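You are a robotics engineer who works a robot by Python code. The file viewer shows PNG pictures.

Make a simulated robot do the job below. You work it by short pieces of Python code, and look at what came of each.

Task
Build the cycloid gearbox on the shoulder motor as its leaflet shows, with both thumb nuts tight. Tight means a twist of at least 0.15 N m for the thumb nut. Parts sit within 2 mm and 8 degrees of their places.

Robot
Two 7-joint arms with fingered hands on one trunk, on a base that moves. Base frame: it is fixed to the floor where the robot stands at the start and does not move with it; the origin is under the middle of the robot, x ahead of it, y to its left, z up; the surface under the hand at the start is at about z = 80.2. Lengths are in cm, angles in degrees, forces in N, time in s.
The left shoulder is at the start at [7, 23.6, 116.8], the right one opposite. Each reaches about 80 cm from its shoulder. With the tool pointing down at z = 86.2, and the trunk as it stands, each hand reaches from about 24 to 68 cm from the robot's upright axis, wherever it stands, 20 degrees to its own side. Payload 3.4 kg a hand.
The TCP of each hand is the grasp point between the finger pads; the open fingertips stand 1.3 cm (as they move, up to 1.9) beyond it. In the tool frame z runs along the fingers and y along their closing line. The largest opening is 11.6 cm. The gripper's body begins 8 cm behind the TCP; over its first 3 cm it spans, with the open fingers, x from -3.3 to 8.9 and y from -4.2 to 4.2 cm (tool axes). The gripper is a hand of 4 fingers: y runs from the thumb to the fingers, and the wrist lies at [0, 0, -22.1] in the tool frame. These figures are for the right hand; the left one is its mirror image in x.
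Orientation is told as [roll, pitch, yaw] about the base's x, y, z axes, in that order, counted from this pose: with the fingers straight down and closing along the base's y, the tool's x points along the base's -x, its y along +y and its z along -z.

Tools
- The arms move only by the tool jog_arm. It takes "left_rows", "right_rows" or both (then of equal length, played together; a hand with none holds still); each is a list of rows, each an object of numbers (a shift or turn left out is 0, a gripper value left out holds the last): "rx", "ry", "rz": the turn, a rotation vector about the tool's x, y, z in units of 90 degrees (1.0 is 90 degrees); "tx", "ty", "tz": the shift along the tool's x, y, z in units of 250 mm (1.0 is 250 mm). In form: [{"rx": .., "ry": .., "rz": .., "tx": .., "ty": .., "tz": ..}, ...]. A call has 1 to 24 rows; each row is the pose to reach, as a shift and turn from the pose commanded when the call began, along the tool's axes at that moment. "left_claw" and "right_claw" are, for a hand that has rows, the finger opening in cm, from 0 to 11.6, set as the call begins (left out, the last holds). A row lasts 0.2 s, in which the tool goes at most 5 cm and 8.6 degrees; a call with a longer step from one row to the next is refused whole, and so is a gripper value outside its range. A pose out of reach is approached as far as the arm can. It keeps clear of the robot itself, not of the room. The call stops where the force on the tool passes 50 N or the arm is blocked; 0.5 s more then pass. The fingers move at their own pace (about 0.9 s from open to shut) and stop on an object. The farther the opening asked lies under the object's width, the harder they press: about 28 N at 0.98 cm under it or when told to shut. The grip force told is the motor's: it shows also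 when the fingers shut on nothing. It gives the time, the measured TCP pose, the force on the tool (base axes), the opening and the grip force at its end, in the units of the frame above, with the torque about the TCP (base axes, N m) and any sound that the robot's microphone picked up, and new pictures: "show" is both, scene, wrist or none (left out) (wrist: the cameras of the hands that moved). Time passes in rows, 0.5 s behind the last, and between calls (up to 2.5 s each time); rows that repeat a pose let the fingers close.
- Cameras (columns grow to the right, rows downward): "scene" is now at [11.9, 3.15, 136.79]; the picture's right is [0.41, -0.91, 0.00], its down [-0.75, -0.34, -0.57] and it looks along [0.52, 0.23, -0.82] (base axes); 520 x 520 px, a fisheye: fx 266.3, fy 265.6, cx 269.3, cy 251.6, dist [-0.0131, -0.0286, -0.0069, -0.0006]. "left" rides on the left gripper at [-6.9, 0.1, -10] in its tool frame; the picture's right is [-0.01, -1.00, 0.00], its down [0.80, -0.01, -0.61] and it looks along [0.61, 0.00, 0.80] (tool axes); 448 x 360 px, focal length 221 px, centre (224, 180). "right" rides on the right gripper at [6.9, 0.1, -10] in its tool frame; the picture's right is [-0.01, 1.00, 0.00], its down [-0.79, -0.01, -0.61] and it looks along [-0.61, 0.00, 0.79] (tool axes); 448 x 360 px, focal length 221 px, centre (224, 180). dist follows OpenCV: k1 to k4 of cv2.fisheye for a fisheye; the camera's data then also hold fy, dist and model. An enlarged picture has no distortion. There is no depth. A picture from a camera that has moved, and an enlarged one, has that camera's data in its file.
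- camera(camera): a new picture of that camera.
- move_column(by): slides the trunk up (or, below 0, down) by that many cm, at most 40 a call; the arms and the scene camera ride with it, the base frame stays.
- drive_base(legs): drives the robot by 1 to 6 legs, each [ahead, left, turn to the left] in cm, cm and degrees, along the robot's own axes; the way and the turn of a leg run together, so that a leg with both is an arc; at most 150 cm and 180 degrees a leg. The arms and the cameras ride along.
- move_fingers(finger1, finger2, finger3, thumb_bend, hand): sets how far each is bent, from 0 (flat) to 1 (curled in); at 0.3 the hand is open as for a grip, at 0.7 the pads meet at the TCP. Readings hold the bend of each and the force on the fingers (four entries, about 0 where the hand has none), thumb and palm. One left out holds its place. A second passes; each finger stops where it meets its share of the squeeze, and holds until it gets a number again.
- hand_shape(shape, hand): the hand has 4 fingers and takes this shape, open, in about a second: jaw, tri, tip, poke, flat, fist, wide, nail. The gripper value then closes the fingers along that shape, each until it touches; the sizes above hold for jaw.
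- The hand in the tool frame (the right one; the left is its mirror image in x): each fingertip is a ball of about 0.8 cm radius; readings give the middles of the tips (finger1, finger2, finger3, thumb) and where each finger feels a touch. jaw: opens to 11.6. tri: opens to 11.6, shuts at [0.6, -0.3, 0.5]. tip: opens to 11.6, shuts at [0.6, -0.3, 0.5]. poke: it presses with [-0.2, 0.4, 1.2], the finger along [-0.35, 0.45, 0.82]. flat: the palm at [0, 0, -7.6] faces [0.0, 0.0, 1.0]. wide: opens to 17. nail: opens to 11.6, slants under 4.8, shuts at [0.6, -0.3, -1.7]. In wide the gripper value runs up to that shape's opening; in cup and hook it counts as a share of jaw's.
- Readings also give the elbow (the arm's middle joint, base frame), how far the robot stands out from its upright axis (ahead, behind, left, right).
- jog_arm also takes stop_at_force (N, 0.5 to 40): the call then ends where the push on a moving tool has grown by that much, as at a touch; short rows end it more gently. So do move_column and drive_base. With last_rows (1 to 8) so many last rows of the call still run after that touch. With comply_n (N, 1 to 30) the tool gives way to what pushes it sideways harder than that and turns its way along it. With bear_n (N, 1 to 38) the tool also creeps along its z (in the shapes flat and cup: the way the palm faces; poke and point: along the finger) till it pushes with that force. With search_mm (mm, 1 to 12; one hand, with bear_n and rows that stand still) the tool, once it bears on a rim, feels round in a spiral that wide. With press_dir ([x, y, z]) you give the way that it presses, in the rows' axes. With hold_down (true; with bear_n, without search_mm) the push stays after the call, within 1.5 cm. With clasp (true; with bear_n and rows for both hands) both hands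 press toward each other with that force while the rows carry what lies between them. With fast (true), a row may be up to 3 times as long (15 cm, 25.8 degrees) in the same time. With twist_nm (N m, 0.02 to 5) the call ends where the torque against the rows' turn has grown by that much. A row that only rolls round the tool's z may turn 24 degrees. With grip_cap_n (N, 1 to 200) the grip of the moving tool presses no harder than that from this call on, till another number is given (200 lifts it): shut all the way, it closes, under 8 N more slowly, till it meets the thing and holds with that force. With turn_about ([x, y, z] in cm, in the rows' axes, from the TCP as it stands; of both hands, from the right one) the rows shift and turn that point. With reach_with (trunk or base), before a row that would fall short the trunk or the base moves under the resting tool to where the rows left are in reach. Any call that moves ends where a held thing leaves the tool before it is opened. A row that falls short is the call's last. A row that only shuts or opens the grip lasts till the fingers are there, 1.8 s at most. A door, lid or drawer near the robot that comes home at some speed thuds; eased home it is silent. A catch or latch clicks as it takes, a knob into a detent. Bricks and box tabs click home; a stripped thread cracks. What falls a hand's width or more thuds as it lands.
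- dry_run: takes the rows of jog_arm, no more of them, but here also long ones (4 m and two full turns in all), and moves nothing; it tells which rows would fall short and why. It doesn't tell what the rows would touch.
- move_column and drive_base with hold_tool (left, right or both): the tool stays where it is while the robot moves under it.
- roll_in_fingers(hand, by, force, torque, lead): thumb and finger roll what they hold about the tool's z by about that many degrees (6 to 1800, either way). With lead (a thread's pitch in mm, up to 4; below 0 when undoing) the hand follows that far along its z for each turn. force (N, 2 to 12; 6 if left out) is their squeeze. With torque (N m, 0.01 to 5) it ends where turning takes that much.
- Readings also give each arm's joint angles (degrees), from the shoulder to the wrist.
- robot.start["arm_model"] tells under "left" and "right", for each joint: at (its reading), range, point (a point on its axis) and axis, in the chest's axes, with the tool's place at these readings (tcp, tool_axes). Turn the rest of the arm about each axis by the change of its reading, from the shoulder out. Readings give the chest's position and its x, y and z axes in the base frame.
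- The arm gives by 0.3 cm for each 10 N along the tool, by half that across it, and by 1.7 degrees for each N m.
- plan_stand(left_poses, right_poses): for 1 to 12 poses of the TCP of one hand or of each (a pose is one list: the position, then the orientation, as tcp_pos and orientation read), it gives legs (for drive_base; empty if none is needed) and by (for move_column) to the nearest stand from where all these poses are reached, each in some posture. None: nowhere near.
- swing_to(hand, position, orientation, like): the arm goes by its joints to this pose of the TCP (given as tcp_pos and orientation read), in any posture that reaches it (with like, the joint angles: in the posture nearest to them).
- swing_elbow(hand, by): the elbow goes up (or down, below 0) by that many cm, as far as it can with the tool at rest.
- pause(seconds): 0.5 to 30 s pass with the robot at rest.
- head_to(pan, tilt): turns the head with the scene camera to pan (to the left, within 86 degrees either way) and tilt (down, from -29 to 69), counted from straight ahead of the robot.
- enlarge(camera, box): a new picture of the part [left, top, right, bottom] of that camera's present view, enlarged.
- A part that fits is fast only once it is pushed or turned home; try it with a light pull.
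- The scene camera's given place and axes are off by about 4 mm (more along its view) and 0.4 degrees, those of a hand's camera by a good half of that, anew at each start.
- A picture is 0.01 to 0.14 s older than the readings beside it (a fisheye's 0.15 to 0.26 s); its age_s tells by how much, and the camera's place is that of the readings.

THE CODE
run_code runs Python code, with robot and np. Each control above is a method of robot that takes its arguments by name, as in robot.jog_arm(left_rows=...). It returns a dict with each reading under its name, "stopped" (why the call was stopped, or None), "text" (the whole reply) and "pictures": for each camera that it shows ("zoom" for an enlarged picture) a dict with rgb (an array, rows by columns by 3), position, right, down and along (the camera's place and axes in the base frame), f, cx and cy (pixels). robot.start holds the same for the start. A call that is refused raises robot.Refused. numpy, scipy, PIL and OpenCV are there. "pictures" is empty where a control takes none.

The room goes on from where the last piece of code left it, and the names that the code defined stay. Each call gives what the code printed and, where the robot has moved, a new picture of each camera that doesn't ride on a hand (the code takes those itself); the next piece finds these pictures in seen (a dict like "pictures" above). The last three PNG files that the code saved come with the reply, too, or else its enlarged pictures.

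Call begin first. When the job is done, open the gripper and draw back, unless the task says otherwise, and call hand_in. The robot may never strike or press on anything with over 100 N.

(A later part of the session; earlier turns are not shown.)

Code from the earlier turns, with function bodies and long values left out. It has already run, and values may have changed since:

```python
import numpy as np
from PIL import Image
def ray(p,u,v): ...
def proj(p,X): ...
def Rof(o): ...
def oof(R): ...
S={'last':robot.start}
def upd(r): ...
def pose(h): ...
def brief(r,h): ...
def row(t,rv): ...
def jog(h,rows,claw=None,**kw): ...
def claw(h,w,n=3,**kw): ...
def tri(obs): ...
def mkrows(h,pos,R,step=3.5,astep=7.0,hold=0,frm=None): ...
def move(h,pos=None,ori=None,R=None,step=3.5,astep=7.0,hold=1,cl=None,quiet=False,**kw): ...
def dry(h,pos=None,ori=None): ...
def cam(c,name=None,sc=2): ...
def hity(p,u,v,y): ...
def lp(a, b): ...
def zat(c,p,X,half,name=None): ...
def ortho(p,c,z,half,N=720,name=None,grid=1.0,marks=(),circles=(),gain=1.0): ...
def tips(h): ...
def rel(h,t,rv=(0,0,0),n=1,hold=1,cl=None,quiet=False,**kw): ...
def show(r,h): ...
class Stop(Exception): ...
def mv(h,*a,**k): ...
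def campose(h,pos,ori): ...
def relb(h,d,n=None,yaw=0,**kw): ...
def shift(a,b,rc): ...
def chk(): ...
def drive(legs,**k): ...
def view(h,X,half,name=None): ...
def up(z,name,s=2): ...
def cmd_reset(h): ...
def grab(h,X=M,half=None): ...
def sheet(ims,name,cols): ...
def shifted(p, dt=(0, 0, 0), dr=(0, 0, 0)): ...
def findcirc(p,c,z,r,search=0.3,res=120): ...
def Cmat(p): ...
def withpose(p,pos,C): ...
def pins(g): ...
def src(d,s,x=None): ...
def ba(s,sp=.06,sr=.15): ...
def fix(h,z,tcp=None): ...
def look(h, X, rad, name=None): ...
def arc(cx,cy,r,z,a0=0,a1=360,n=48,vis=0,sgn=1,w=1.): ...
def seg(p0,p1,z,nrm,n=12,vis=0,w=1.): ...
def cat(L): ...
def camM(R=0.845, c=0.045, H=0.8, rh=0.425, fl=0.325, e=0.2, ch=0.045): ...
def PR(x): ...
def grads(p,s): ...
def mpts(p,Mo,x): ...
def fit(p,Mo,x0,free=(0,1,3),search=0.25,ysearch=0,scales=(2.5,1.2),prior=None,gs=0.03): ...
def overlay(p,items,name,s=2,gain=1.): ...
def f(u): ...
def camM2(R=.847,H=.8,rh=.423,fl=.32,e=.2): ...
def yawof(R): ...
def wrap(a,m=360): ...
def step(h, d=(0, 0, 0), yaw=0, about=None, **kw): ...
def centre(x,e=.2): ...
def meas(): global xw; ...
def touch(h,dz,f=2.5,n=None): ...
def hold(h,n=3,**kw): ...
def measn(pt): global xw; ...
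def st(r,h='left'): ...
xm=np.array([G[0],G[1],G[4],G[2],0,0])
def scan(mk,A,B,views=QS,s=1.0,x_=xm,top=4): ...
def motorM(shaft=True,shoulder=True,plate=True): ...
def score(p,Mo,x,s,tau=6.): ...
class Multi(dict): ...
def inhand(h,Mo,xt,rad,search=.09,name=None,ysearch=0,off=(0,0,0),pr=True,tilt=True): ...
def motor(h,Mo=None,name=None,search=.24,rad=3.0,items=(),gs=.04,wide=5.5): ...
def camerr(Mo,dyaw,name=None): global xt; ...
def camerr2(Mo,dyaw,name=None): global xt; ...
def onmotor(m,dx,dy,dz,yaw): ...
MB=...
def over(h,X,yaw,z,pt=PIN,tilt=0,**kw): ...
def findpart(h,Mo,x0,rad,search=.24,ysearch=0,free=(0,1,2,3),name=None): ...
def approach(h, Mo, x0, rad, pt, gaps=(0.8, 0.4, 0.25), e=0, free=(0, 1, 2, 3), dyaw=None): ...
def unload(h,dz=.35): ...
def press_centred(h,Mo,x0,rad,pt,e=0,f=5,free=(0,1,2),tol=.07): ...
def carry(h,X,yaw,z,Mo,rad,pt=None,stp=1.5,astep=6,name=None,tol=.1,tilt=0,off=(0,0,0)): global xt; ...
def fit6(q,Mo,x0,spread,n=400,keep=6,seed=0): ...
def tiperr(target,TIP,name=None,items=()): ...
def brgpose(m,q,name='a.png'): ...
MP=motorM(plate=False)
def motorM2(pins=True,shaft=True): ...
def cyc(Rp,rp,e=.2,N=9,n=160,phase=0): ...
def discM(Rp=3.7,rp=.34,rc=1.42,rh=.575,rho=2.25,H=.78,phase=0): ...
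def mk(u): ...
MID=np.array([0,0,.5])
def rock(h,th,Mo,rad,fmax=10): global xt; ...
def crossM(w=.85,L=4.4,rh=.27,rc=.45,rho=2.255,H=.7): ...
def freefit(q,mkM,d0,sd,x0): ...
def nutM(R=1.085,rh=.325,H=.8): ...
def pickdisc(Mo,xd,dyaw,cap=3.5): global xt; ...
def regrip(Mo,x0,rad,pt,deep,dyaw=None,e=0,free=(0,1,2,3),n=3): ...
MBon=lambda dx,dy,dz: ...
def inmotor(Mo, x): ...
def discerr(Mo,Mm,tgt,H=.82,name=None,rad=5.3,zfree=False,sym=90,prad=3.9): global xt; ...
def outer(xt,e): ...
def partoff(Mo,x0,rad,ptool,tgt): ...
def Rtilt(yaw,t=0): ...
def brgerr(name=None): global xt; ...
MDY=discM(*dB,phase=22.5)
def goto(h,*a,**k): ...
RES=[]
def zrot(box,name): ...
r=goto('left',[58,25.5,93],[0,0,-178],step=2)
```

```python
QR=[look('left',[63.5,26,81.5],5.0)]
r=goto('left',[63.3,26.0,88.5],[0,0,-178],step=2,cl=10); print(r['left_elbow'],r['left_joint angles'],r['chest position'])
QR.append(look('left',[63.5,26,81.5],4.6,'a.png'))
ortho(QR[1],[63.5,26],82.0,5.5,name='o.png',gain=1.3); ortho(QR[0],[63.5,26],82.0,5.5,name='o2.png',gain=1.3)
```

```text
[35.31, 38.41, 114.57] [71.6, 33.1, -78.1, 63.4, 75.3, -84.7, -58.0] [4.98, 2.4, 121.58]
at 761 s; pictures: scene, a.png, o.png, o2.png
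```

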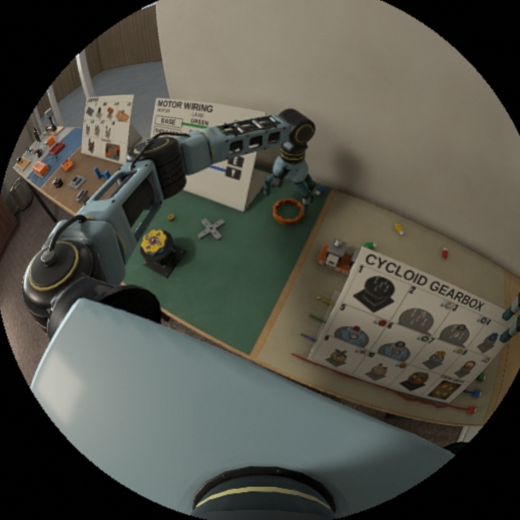

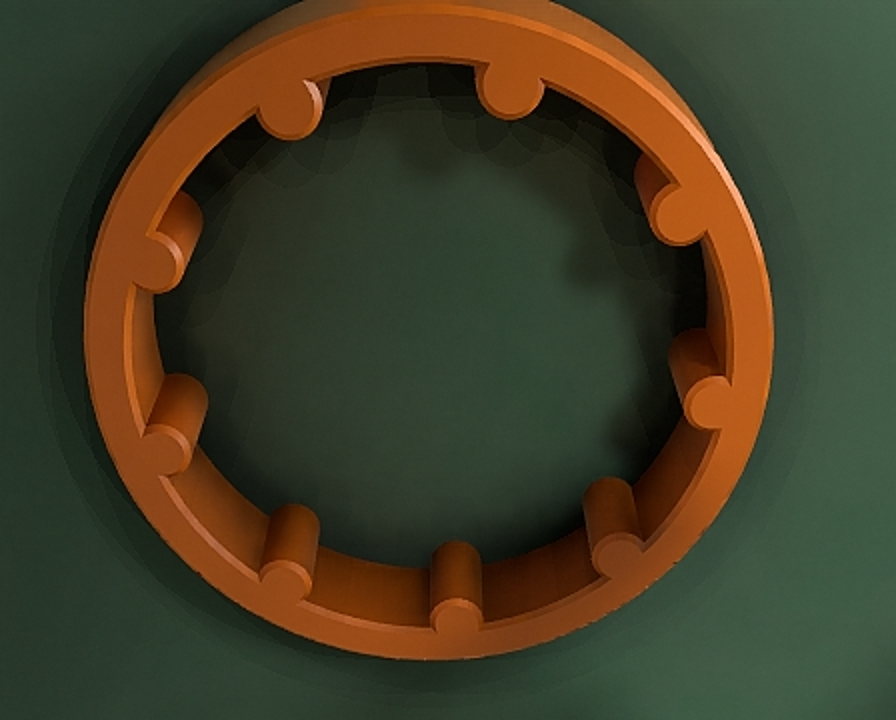

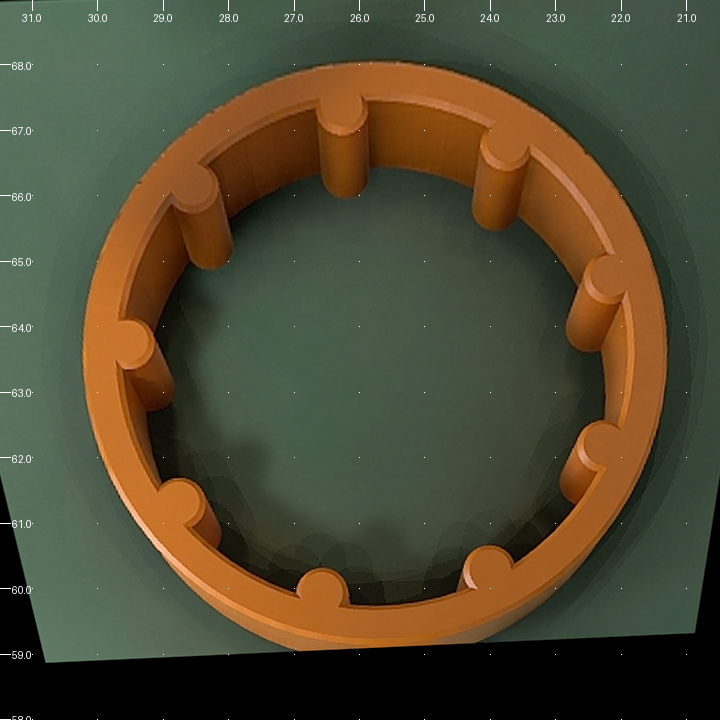

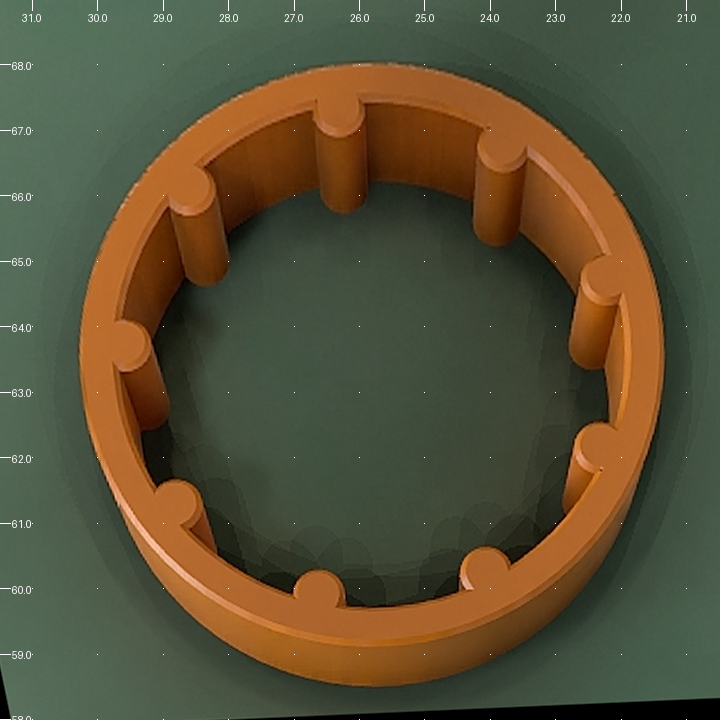

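```python
def ringM(R=4.45,Ri=3.85,Rp=3.75,rp=.4,H=1.7):
    L=[arc(0,0,R,0,n=140,w=.7),arc(0,0,R,-H,n=100,vis=1,w=.3)]
    for k in range(9):
        a=40*k; c=Rp*np.cos(np.radians(a)),Rp*np.sin(np.radians(a))
        L+=[arc(c[0],c[1],rp,0,a+180-85,a+180+85,n=16),arc(0,0,Ri,0,a+8,a+32,n=8,sgn=-1,w=.7),
            arc(c[0],c[1],rp,-H,a+180-60,a+180+60,n=10,vis=1,w=.5),arc(0,0,Ri,-H,a+14,a+26,n=6,sgn=-1,vis=1,w=.4)]
    return cat(L)
QR[1]=look('left',[63.5,26,81.5],5.5)
xr=np.array([63.55,25.78,81.95,7.7,0,0])
for q in QR:
    x,sc=fit(q,ringM(),xr,search=.12,free=(0,1,3)); d,x,sc=freefit(q,ringM,[4.45,3.85,3.75,.4,1.7],[.02,.02,.02,.02,.08],x); print(d.round(3),x.round(3),round(sc,2))
overlay(q,[(ringM(*d),x)],'a.png',gain=1.3)
```

```text
[4.47  3.871 3.764 0.387 1.65 ] [63.602 25.822 81.95   7.675  0.     0.   ] 1.73
[4.473 3.871 3.764 0.387 1.644] [63.624 25.776 81.95   7.693  0.     0.   ] 1.7
at 761 s; pictures: a.png
```

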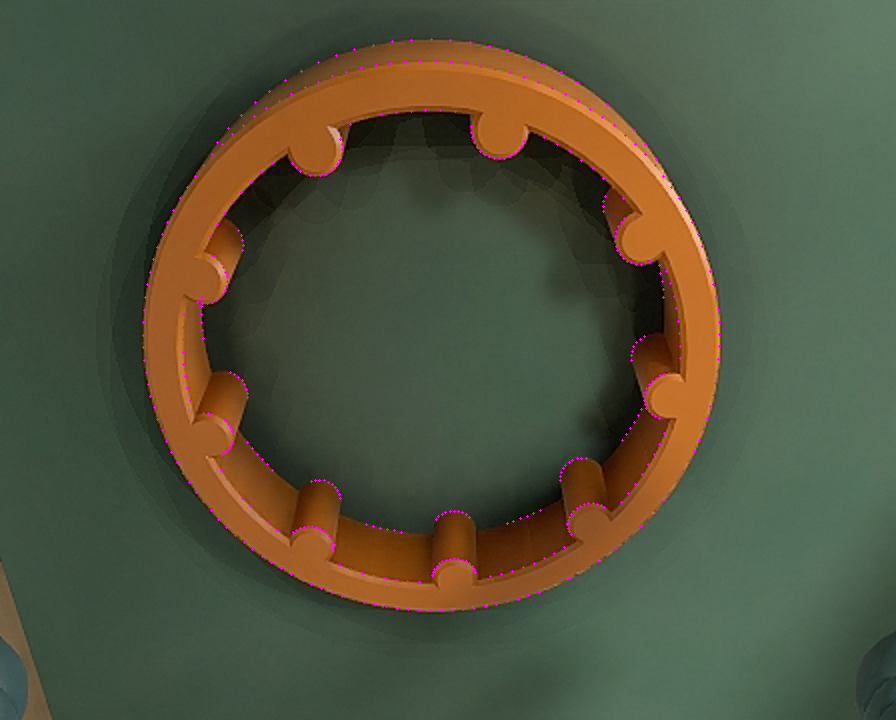

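```python
MG=ringM(4.47,3.87,3.764,.387,1.65); xr=x.copy()
r=over('left',xr,-178,84.2,pt=MID,cl=9.6,step=1.5); print(r['left_elbow'],r['left_joint angles'],r['chest position'])
x=approach('left',MG,xr,5.2,MID,gaps=(.3,-.3,-.65),free=(0,1,2,3))
print(x.round(3)); st(S['last']); cam('left','l.png')
```

```text
[35.58, 37.04, 112.52] [68.1, 29.3, -78.6, 56.4, 73.6, -79.9, -60.7] [5.0, 2.38, 121.58]
  off [-0.109 -0.029  1.979] 0 1.66
  off [-0.066 -0.124  0.321] 0 1.64
  off [-0.024  0.04  -0.352] 0 1.67
  off [-0.051  0.028 -0.614] 0 1.65
[63.6   25.852 81.867  7.615  0.     0.   ]
z 81.75 Fz [0.2, -0.9, 0.3] w 9.58 gf 0.1 ff [0.0, 0.1, 0.0, 0.0, 0.0, 0.0] 
   tips [[-1.91, 5.64, 0.55], [1.97, 5.62, 0.48], [1.85, -5.65, 0.54], [-1.83, -5.63, 0.41]] 
   touch None
at 764 s; pictures: scene, l.png
```

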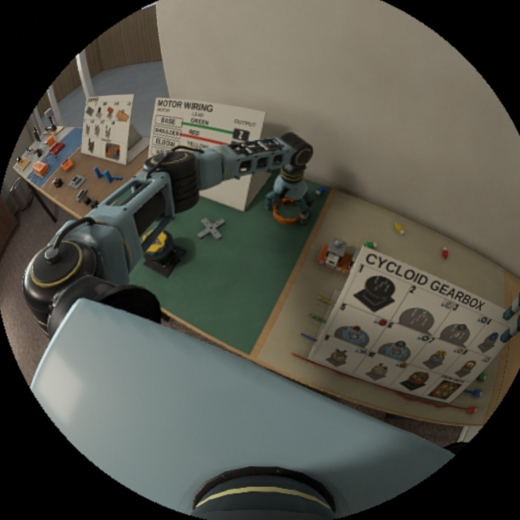

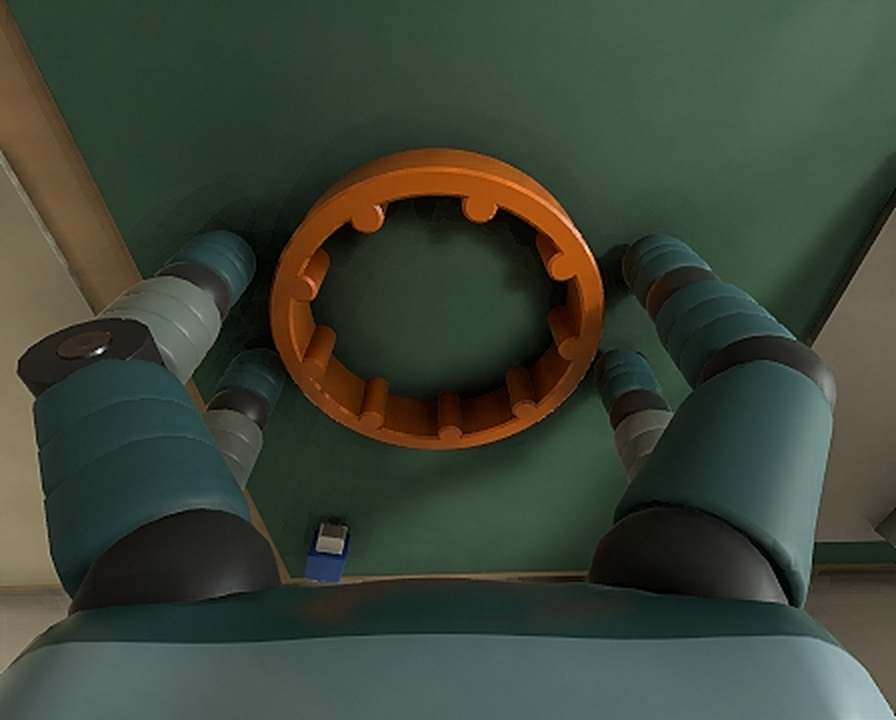

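```python
step('left',[.04,-.03,-.1],stop_at_force=4)
r=hold('left',8,claw=7.5,grip_cap_n=5); st(r)
xt,q,x=inhand('left',MG,np.r_[0,0,-.25,wrap(7.6+178),0,0],5.2,search=.15)
step('left',[0,0,.8],step=.4); r=hold('left',3); st(r)
xt,q,x=inhand('left',MG,xt,5.2,name='a.png')
```

```text
z 81.67 Fz [-0.07, -0.08, 0.21] w 7.76 gf 4.6 ff [4.4, 4.6, 4.5, 0.0, 4.4, 0.0] 
   tips [[-2.02, 4.63, 0.48], [1.87, 4.7, 0.53], [1.92, -4.63, 0.52], [-1.92, -4.72, 0.35]] 
   touch [[-1.6, 4.15, 0.46], [1.69, 4.09, 0.53], [1.57, -4.28, 0.53], [-1.68, -4.13, 0.36]]
in hand [-0.006, -0.043, -0.239, -174.324, -0.044, -0.482] 1.62
z 82.45 Fz [-0.14, 0.11, -0.15] w 7.76 gf 5.0 ff [4.4, 4.6, 4.5, 0.1, 4.3, 0.0] 
   tips [[-2.02, 4.63, 0.48], [1.87, 4.7, 0.53], [1.92, -4.63, 0.52], [-1.92, -4.72, 0.35]] 
   touch [[-1.59, 4.1, 0.53], [1.75, 4.1, 0.49], [1.63, -4.26, 0.48], [-1.7, -4.11, 0.43]]
in hand [-0.009, -0.045, -0.242, -174.353, 0.027, -0.564] 1.51
at 769 s; pictures: scene, a.png
```

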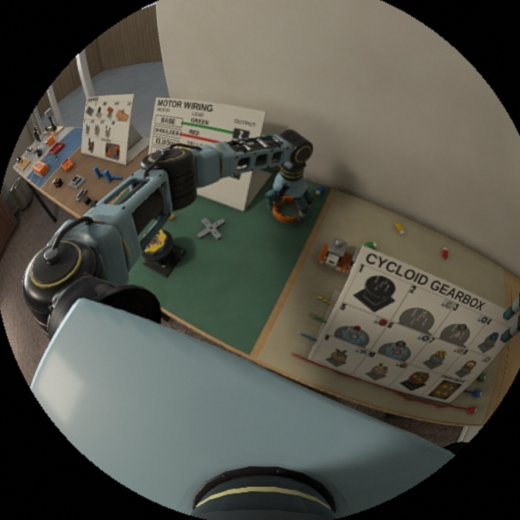

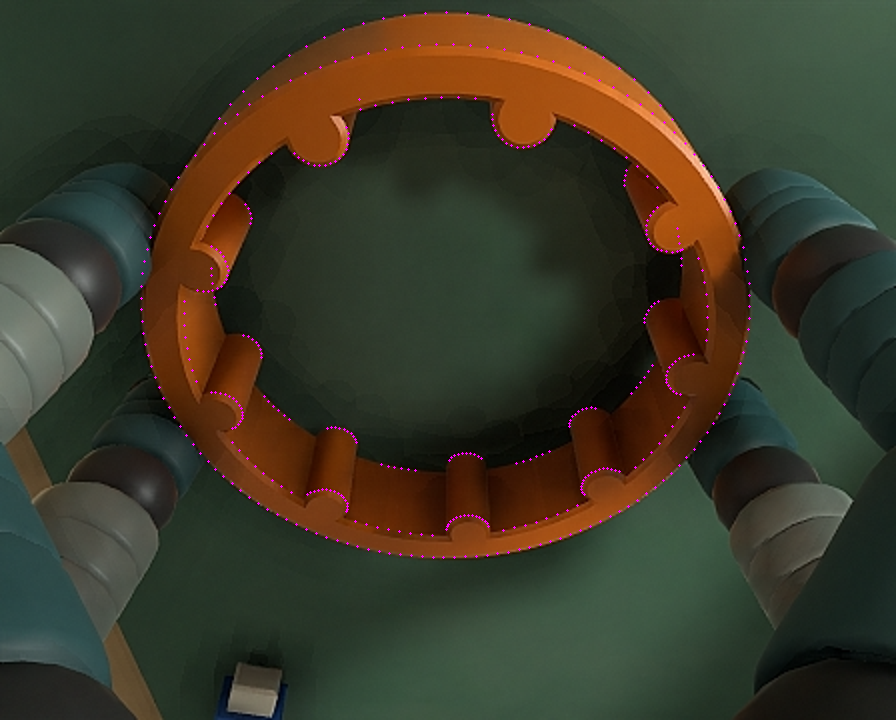

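```python
carry('left',[53,28],-178,82.8,MG,5.2)
carry('left',[43,31],-180,83.5,MG,5.2)
carry('left',[42,33],-184,93.3,MG,5.2); print(S['last']['left_elbow'],S['last']['left_joint angles'])
carry('left',xm,-191.5,93.3,MG,5.2,name='a.png'); print(S['last']['left_elbow'],S['last']['left_joint angles'])
print(RES)
```

```text
in hand [-0.004, -0.046, -0.246, -174.294, 0.112, -0.414] 1.51
    [52.69, 27.96, 82.8] [4.4, 4.5, 4.5, 0.0, 4.5, 0.1]
in hand [-0.0, -0.048, -0.244, -174.244, 0.074, -0.401] 1.4
    [42.72, 30.98, 83.41] [4.4, 4.6, 4.5, 0.0, 4.4, 0.0]
in hand [-0.002, -0.049, -0.241, -174.165, 0.036, -0.459] 1.39
    [41.73, 32.91, 93.33] [4.4, 4.5, 4.6, 0.0, 4.4, 0.0]
[18.34, 52.68, 119.02] [64.2, 81.3, -75.0, 127.2, 80.3, -84.0, -47.8]
in hand [0.0, -0.051, -0.227, -174.089, -0.079, -0.404] 1.42
    [32.36, 48.65, 93.56] [4.4, 4.6, 4.6, 0.1, 4.4, 0.1]
[3.47, 52.06, 125.58] [64.9, 115.9, -83.4, 127.4, 88.6, -70.7, -88.8]
[(array([-0.00793841,  0.1341615 , -0.88743832,  0.38219763, -0.07979809,  0.04064479]), array([-0.04712624,  0.11457607, -0.75841488,  0.        ,  0.27064511, -0.06303926]), array([ 0.01414093, -0.18229503, -1.76      ,  1.07393737,  0.        ,  0.        ])), (array([-0.01993636,  0.13401318, -0.86151362,  0.30105753, -0.12296791,  0.29928623]), array([-0.06701114,  0.14549488, -0.77515728,  0.        ,  0.29988871, -0.00536307]), array([ 0.00338018, -0.19310689, -1.76      ,  0.78663576,  0.        ,  0.        ]))]
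at 779 s; pictures: scene, a.png
```

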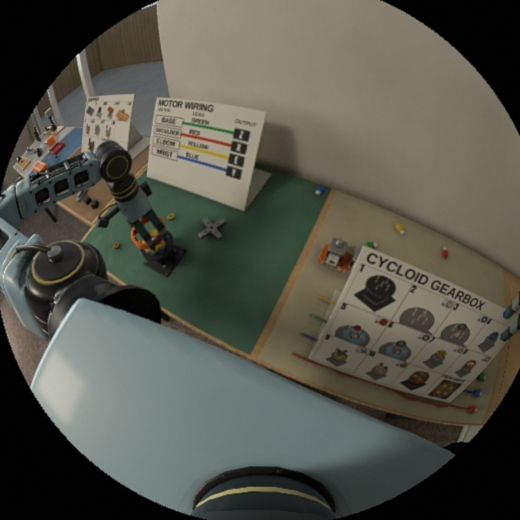

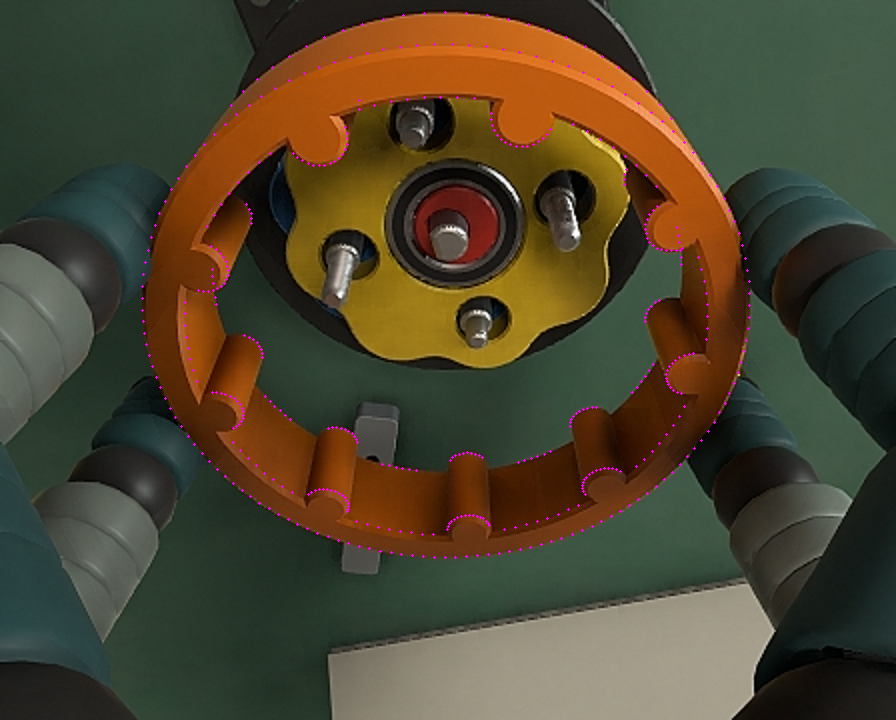

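```python
def clear(yawr,dx,dy,disc):
    P,Nn=cyc(3.83,.45,n=1440,phase=disc[2]); P=P+disc[:2]
    a=np.radians(yawr+40*np.arange(9)); C=np.c_[3.764*np.cos(a)+dx,3.764*np.sin(a)+dy]
    D=np.linalg.norm(P[None]-C[:,None],axis=2); return (D.min(1)-.387)
DY=np.array([-.015,.135,22.5+.35]); DB=np.array([.01,-.19,.9])
for yr in np.arange(-96,-83,1.): print(yr, clear(yr,0,0,DY).min().round(3), clear(yr,0,0,DB).min().round(3), '|', clear(yr,0,-.03,DY).min().round(3), clear(yr,0,-.03,DB).min().round(3))
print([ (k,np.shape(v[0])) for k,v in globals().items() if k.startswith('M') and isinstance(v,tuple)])
```

```text
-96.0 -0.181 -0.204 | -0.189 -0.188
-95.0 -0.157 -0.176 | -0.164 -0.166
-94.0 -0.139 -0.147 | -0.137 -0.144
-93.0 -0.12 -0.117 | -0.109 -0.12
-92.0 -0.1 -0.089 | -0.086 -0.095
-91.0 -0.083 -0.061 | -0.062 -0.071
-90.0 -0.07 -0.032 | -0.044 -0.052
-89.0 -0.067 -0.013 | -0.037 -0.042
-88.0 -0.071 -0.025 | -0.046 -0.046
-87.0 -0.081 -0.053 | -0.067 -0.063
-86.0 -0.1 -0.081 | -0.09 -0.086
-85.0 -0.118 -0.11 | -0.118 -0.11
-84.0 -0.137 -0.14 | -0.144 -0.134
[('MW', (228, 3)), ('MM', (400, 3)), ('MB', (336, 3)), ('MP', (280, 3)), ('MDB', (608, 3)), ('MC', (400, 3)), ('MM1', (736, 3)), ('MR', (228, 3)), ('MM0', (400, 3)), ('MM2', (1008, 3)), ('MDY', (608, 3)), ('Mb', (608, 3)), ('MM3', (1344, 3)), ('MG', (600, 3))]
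at 779 s; pictures: none, as the robot has not moved
```

```python
xy_=np.array([-.015,.135,-.87,.35,0,0]); xb2=np.array([-.055,.13,-.765,0,0,0])
MM4=cat([MP,inmotor(MDY,xy_),inmotor(MB,xb2)])
TG=(-.015,-.06,-.79,-89.3)
def ringerr(tg=TG,name=None,zfree=True):
    global xt
    xt,q,x=inhand('left',MG,xt,5.2,pr=False)
    qw=look('left',xm[:3]+[0,0,-1],4.2); qz=look('left',xm[:3]+[0,0,-.7],2.8)
    m,sc=fit(Multi([qw,qz]),MM4,xm,search=.32,free=(0,1,2,3) if zfree else (0,1,3),gs=.04,scales=(2.,1.))
    if name: overlay(q,[(MM4,m),(MG,x)],name,gain=1.3)
    T=onmotor(m,*tg); e=T[:3]-(x[:3]+PR(x)@[0,0,-1.73]); ey=wrap(T[3]-x[3],40)
    print('xt',xt.round(2),'motor',(m-xm)[:4].round(3),round(sc,2),'\n    err',e.round(3),'yaw',round(ey,2),'tilt',x[4:].round(2),S['last']['left_wrist_force'],S['last']['left_tcp_pos']); return e,ey
e,ey=ringerr()
step('left',[e[0]*.8,e[1]*.8,e[2]+1.3],ey,step=.8,stop_at_force=4); e,ey=ringerr(name='a.png')
```

```text
xt [  -0.     -0.05   -0.23 -174.04   -0.08   -0.46] motor [0.059 0.036 0.053 0.092] 2.94 
    err [ 0.23  -0.123 -3.14 ] yaw 0.75 tilt [-0.26  0.03] [-0.4, 0.7, 1.0] [32.36, 48.65, 93.56]
xt [  -0.     -0.05   -0.23 -174.08   -0.15   -0.44] motor [ 0.021 -0.021 -0.019  0.059] 2.85 
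    err [ 0.024 -0.075 -1.308] yaw -0.22 tilt [-0.12 -0.27] [-0.8, 0.5, -0.9] [32.54, 48.55, 91.73]
at 781 s; pictures: scene, a.png
```

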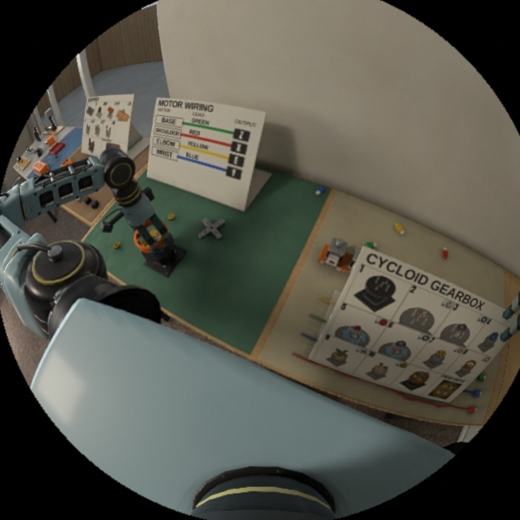

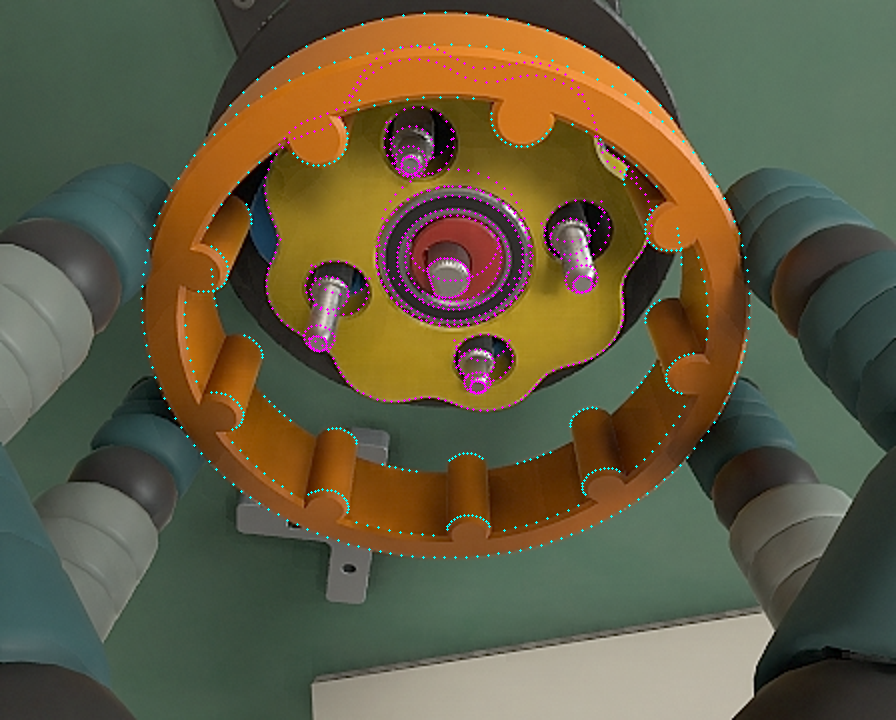

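```python
step('left',[e[0]*.6,e[1]*.6,e[2]+.5],0,step=.5,stop_at_force=4); e,ey=ringerr()
step('left',[e[0]*.6,e[1]*.6,e[2]+.2],ey*.7 if abs(ey)>.3 else 0,step=.5,stop_at_force=4); e,ey=ringerr(name='a.png')
look('left',xm[:3]+[0,0,-.5],4.3,'b.png');
```

```text
xt [  -0.     -0.05   -0.23 -174.02   -0.12   -0.45] motor [0.043 0.003 0.017 0.078] 2.8 
    err [ 0.002  0.098 -0.439] yaw -0.27 tilt [-0.11 -0.17] [-0.6, -0.4, -0.6] [32.61, 48.36, 90.84]
xt [   0.     -0.05   -0.23 -174.03   -0.11   -0.49] motor [-0.059  0.061 -0.014  0.103] 2.82 
    err [ 0.083 -0.041 -0.261] yaw -0.26 tilt [-0.14 -0.21] [0.4, 0.1, 0.7] [32.35, 48.6, 90.64]
at 782 s; pictures: scene, a.png, b.png
```

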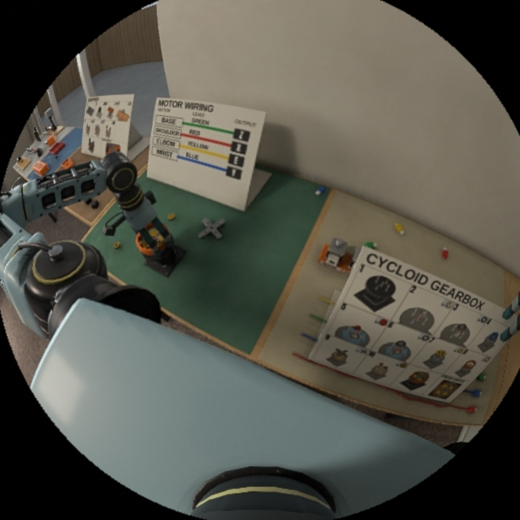

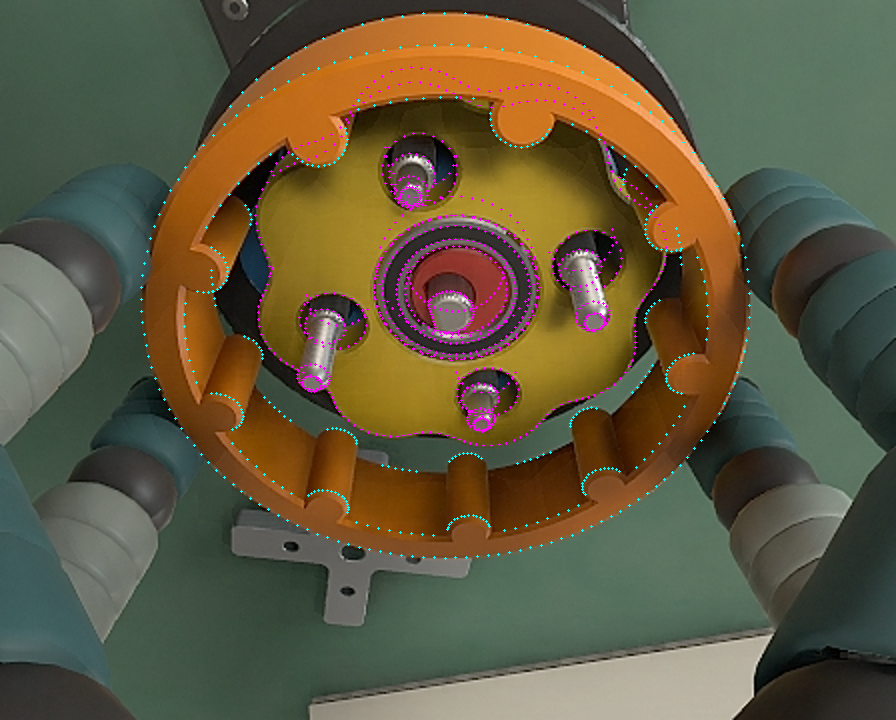

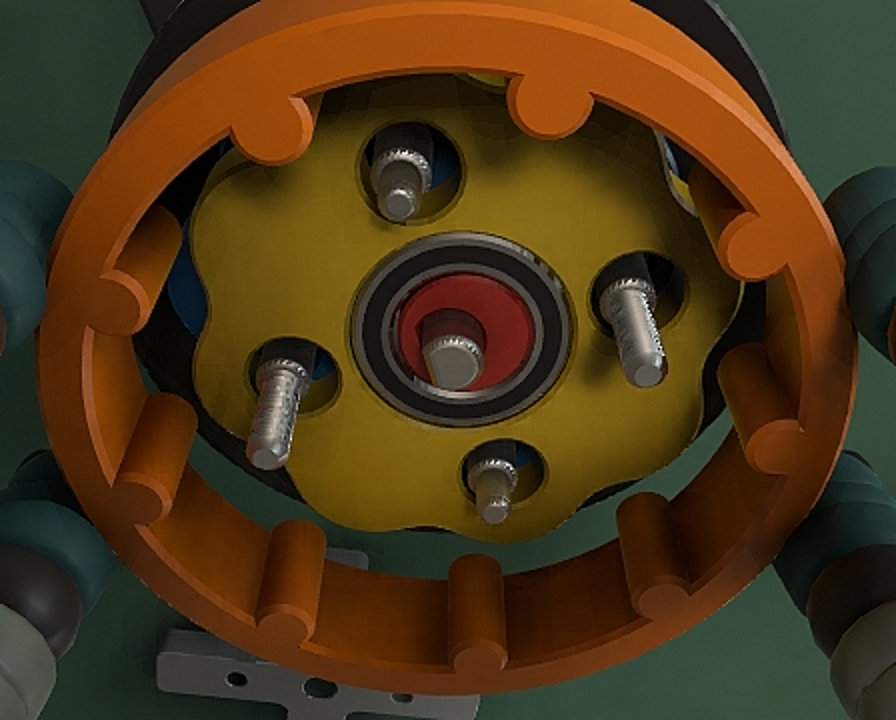

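```python
step('left',[e[0]*.5,e[1]*.5,-.15],-.2,step=.5,stop_at_force=4); e,ey=ringerr()
if np.abs(e[:2]).max()>.05: step('left',[e[0]*.5,e[1]*.5,0],0,step=.5,stop_at_force=4); e,ey=ringerr()
r=touch('left',.55,f=2.5); st(r); e,ey=ringerr(name='a.png')
```

```text
xt [  -0.04   -0.04   -0.14 -171.43   -1.05   -0.75] motor [ 0.092  0.048 -0.039  0.153] 2.61 
    err [ 0.134 -0.076  0.015] yaw -2.29 tilt [-0.56 -0.98] [0.4, 0.0, -0.4] [32.46, 48.56, 90.43]
xt [  -0.05   -0.04   -0.07 -170.8    -0.71   -0.72] motor [-0.021  0.032  0.014  0.473] 2.7 
    err [-0.043 -0.031  0.076] yaw -2.6 tilt [-0.45 -0.63] [-0.3, 0.0, -1.0] [32.69, 48.52, 90.44]
z 89.97 Fz [0.0, 0.1, 0.4] w 7.14 gf 0.8 ff [0.3, 0.4, 0.5, 0.1, 0.4, 0.0] 
   tips [[-1.91, 4.45, 0.54], [1.89, 4.48, 0.49], [1.87, -4.48, 0.52], [-1.89, -4.42, 0.42]] 
   touch [[-1.72, 3.95, 0.91], [1.7, 4.05, 0.97], [1.72, -4.15, 0.9], [-1.79, -4.12, 0.95]]
xt [  -0.36    0.02   -0.18 -174.38   -4.45    1.37] motor [-0.029  0.048  0.041  0.493] 2.72 
    err [0.191 0.03  0.438] yaw 0.97 tilt [ 0.81 -4.82] [0.0, 0.1, 0.4] [32.67, 48.44, 89.97]
at 786 s; pictures: scene, a.png
```

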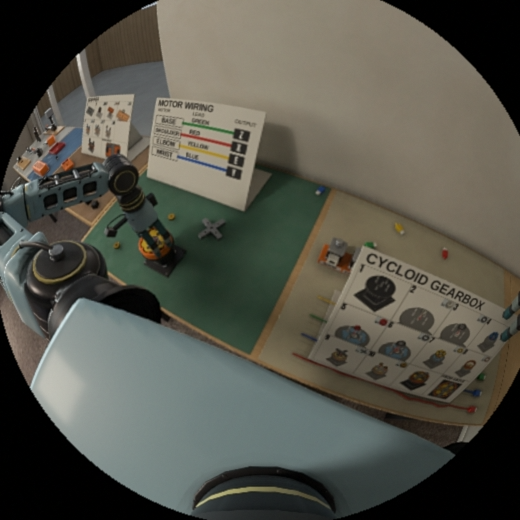

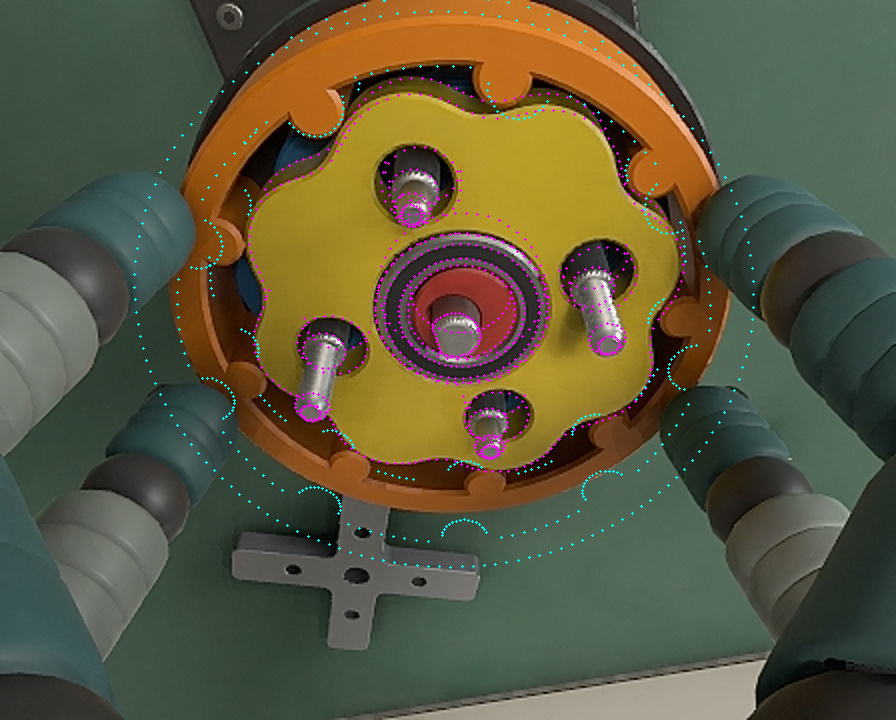

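```python
r=hold('left',4,claw=9.2); step('left',[0,0,1.2],step=.6)
def ringcheck(name=None):
    qw=look('left',xm[:3]+[0,0,-1],5.2); qz=look('left',xm[:3]+[0,0,-.7],2.8)
    m,sc=fit(qz,MP,xm,search=.32,free=(0,1,2,3),gs=.04,scales=(2.,1.))
    x,s2=fit(qw,MGT,onmotor(m,0,0,-.83,-89.5),search=.2,ysearch=8,free=(0,1,2,3)); x,s2=fit(qw,MGT,x,search=0,free=(0,1,2,3,4,5),scales=(1.5,1.))
    y,s3=fit(qw,MDY,onmotor(m,*xy_[:4]),search=.1,free=(0,1,2,3,4,5))
    f=lambda x:np.r_[PR(m).T@(x[:3]-m[:3]),x[3]-m[3],x[4:]].round(3)
    print('motor',(m-xm)[:4].round(3),round(sc,2),'\n ring',f(x),round(s2,2),'\n yellow',f(y),round(s3,2))
    if name: overlay(qw,[(MP,m),(MGT,x),(MDY,y)],name,gain=1.4)
    return m,x,qw
k=MG[0][:,2]==0; k2=(MG[0][:,2]<0)&(np.hypot(MG[0][:,0],MG[0][:,1])>4.3); MGT=tuple(a[k|k2] for a in MG)
m,x,q=ringcheck('a.png'); up(q,'b.png')
```

```text
motor [-0.007  0.081 -0.062  0.066] 1.4 
 ring [ -0.132  -0.02   -0.721 -85.609  -0.181   0.123] 1.76 
 yellow [-0.096  0.118 -0.887  2.755  0.095 -0.058] 1.97
at 789 s; pictures: scene, a.png, b.png
```

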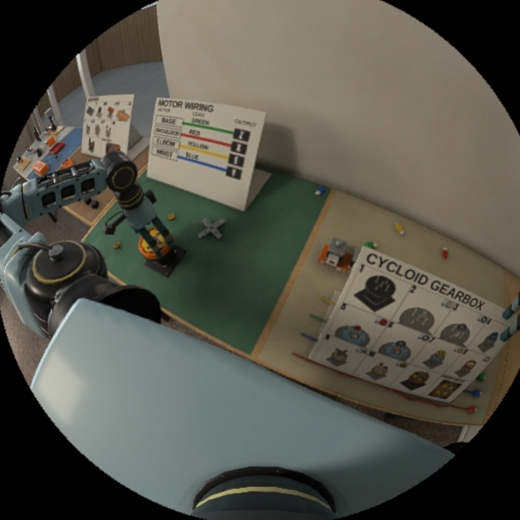

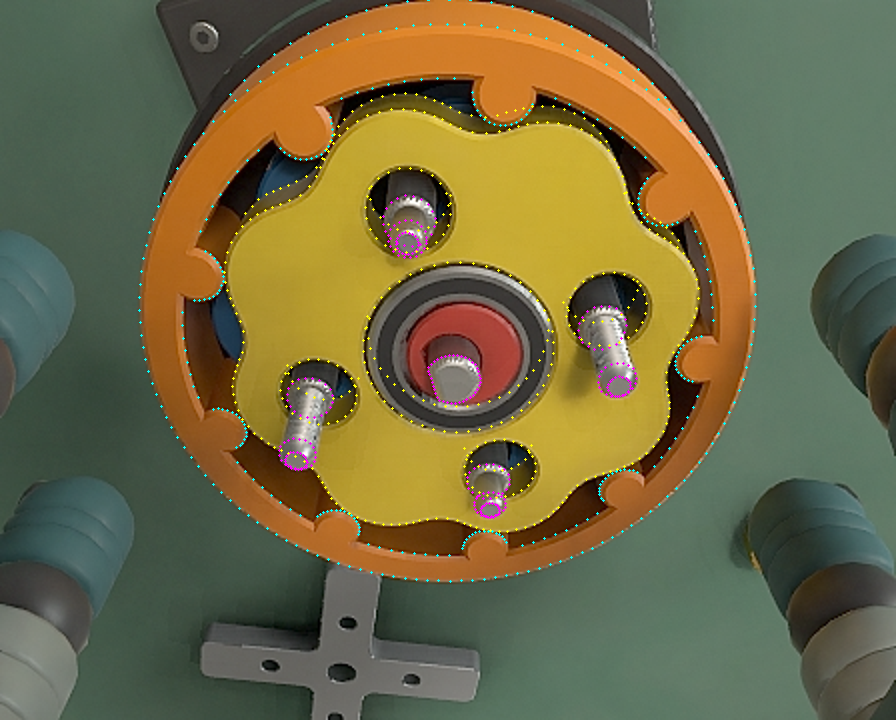

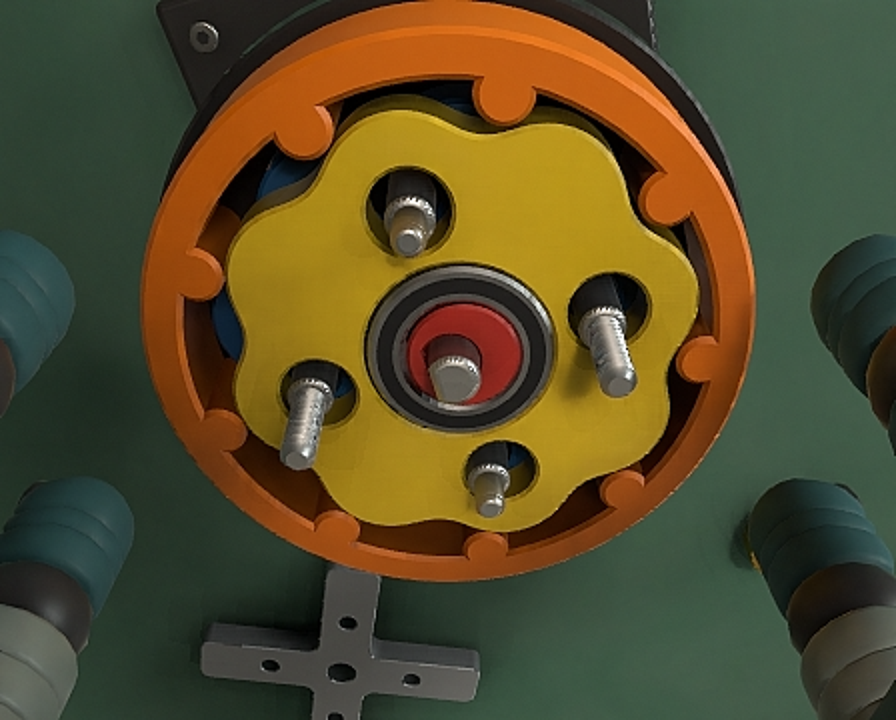

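```python
MGT2=tuple([MGT[0]*1.006,MGT[1],MGT[2],MGT[3]]); MGT=MGT2
m,x,q=ringcheck()
x=regrip(MGT,x,5.2,MID,.65,n=4)
st(S['last'])
r=hold('left',8,claw=7.6,grip_cap_n=3); st(r)
m,x,q=ringcheck('a.png')
```

```text
motor [-0.007  0.081 -0.063  0.061] 1.4 
 ring [ -0.093  -0.031  -0.793 -85.585  -0.102   0.029] 1.78 
 yellow [-0.095  0.118 -0.886  2.764  0.116 -0.056] 1.99
  off [ 0.128 -0.148  2.333] 0 1.81
  off [-0.054 -0.053  0.775] 0 1.78
  off [0.004 0.06  0.131] 0 1.79
  off [ 0.067 -0.051 -0.036] 0 1.79
z 88.62 Fz [0.2, -0.2, 0.0] w 9.1 gf 0.0 ff [0.0, 0.0, 0.0, 0.0, 0.0, 0.0] 
   tips [[-1.92, 5.47, 0.54], [1.88, 5.42, 0.49], [1.87, -5.43, 0.48], [-1.89, -5.41, 0.34]] 
   touch None
z 88.6 Fz [-0.11, 0.14, -0.07] w 7.66 gf 1.5 ff [1.0, 1.1, 0.7, 0.1, 1.4, 0.1] 
   tips [[-1.95, 4.73, 0.49], [1.89, 4.68, 0.42], [1.93, -4.79, 0.55], [-1.92, -4.56, 0.4]] 
   touch [[-1.6, 4.08, 0.48], [1.55, 4.18, 0.53], [1.55, -4.08, 0.51], [-1.67, -4.11, 0.38]]
motor [ 0.091  0.024 -0.058  0.019] 1.38 
 ring [ -0.084  -0.053  -0.819 -85.624  -0.221  -0.045] 1.72 
 yellow [-0.088  0.118 -0.88   2.663  0.096 -0.192] 1.9
at 794 s; pictures: scene, a.png
```

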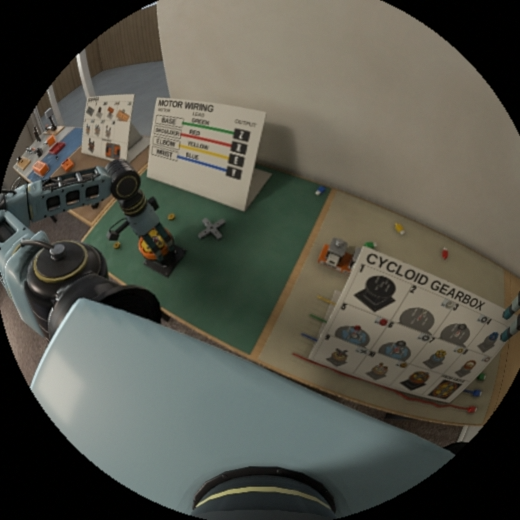

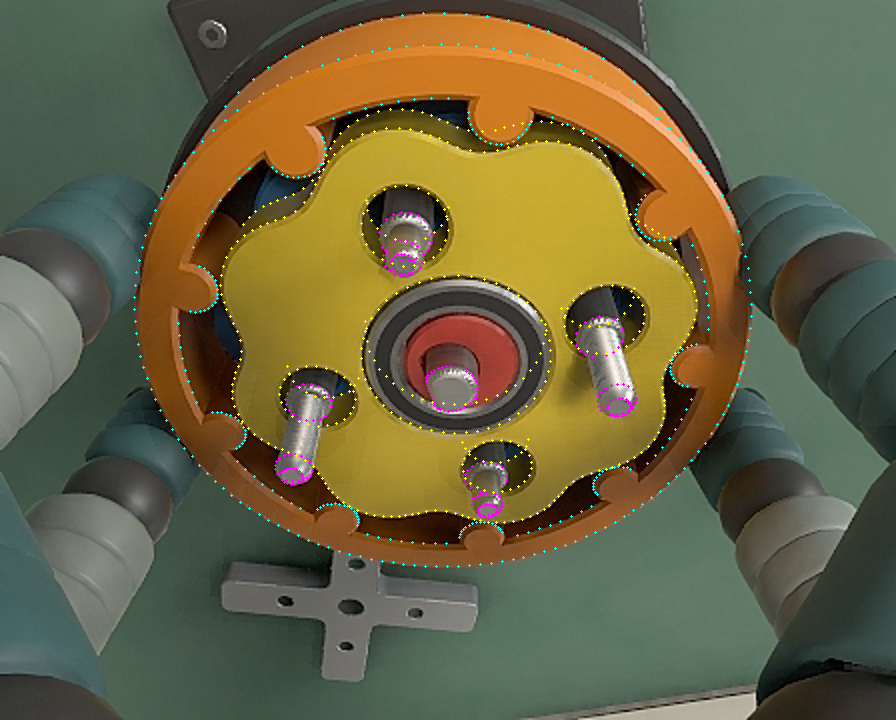

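```python
r=step('left',[.05,.03,0],-2.3,astep=.8,stop_at_force=4); brief(r,'left'); m,x,q=ringcheck()
o=PR(m).T@(x[:3]-m[:3]); dy=wrap(-89.7-(x[3]-m[3]),40)
r=step('left',[-.5*o[0],-.5*o[1],0],dy,astep=.8,stop_at_force=4); brief(r,'left'); m,x,q=ringcheck('a.png')
```

```text
t 795.1 stop None pos [32.64, 48.58, 88.71] ori [-0.3, -0.1, 166.7] F [0.1, -0.4, 0.6] T [0.0, 0.02, 0.02] w 7.39 gf 0.4
motor [ 0.058 -0.003  0.008  0.057] 1.4 
 ring [ -0.052   0.012  -0.82  -86.423  -0.217   0.047] 1.65 
 yellow [-0.072  0.149 -0.88   2.008 -0.014 -0.264] 1.86
t 796.7 stop None pos [32.61, 48.67, 88.62] ori [-0.5, 0.0, 163.4] F [-0.3, 0.9, 0.9] T [-0.01, -0.01, -0.02] w 7.3 gf 0.4
motor [-0.005 -0.04  -0.03  -0.008] 1.33 
 ring [  0.001   0.074  -0.804 -89.652  -0.155   0.161] 1.66 
 yellow [-0.014  0.236 -0.871 -0.071 -0.087  0.026] 1.85
at 797 s; pictures: scene, a.png
```

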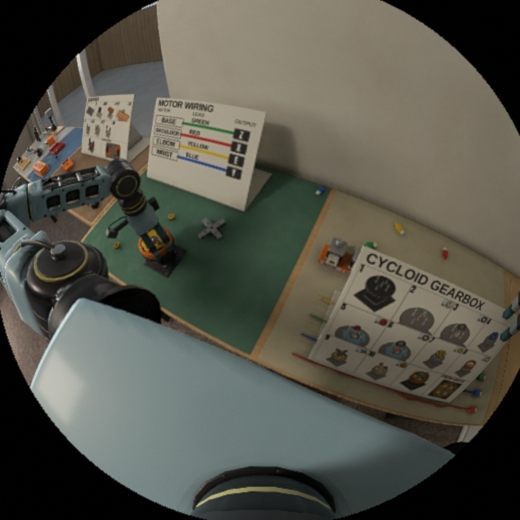

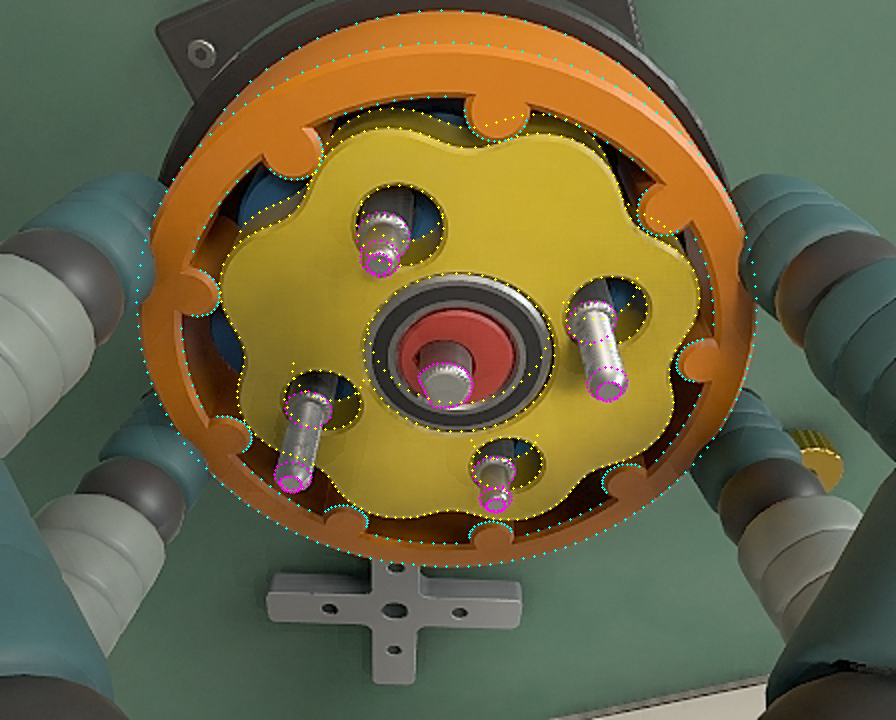

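```python
r=step('left',[0,-.05,0],0,stop_at_force=4); m,x,q=ringcheck()
r=hold('left',4,claw=9.4); step('left',[0,0,2.0],step=.6); m,x,q=ringcheck('a.png')
```

```text
motor [-0.016 -0.046 -0.029  0.059] 1.34 
 ring [ -0.026   0.038  -0.83  -89.676  -0.43    0.004] 1.67 
 yellow [-0.011  0.234 -0.877 -0.012 -0.111 -0.036] 1.85
motor [ 0.049 -0.005 -0.103 -0.037] 1.41 
 ring [ -0.056   0.049  -0.79  -89.6    -0.029   0.08 ] 1.78 
 yellow [-0.013  0.233 -0.892  0.002  0.046  0.032] 1.9
at 800 s; pictures: scene, a.png
```

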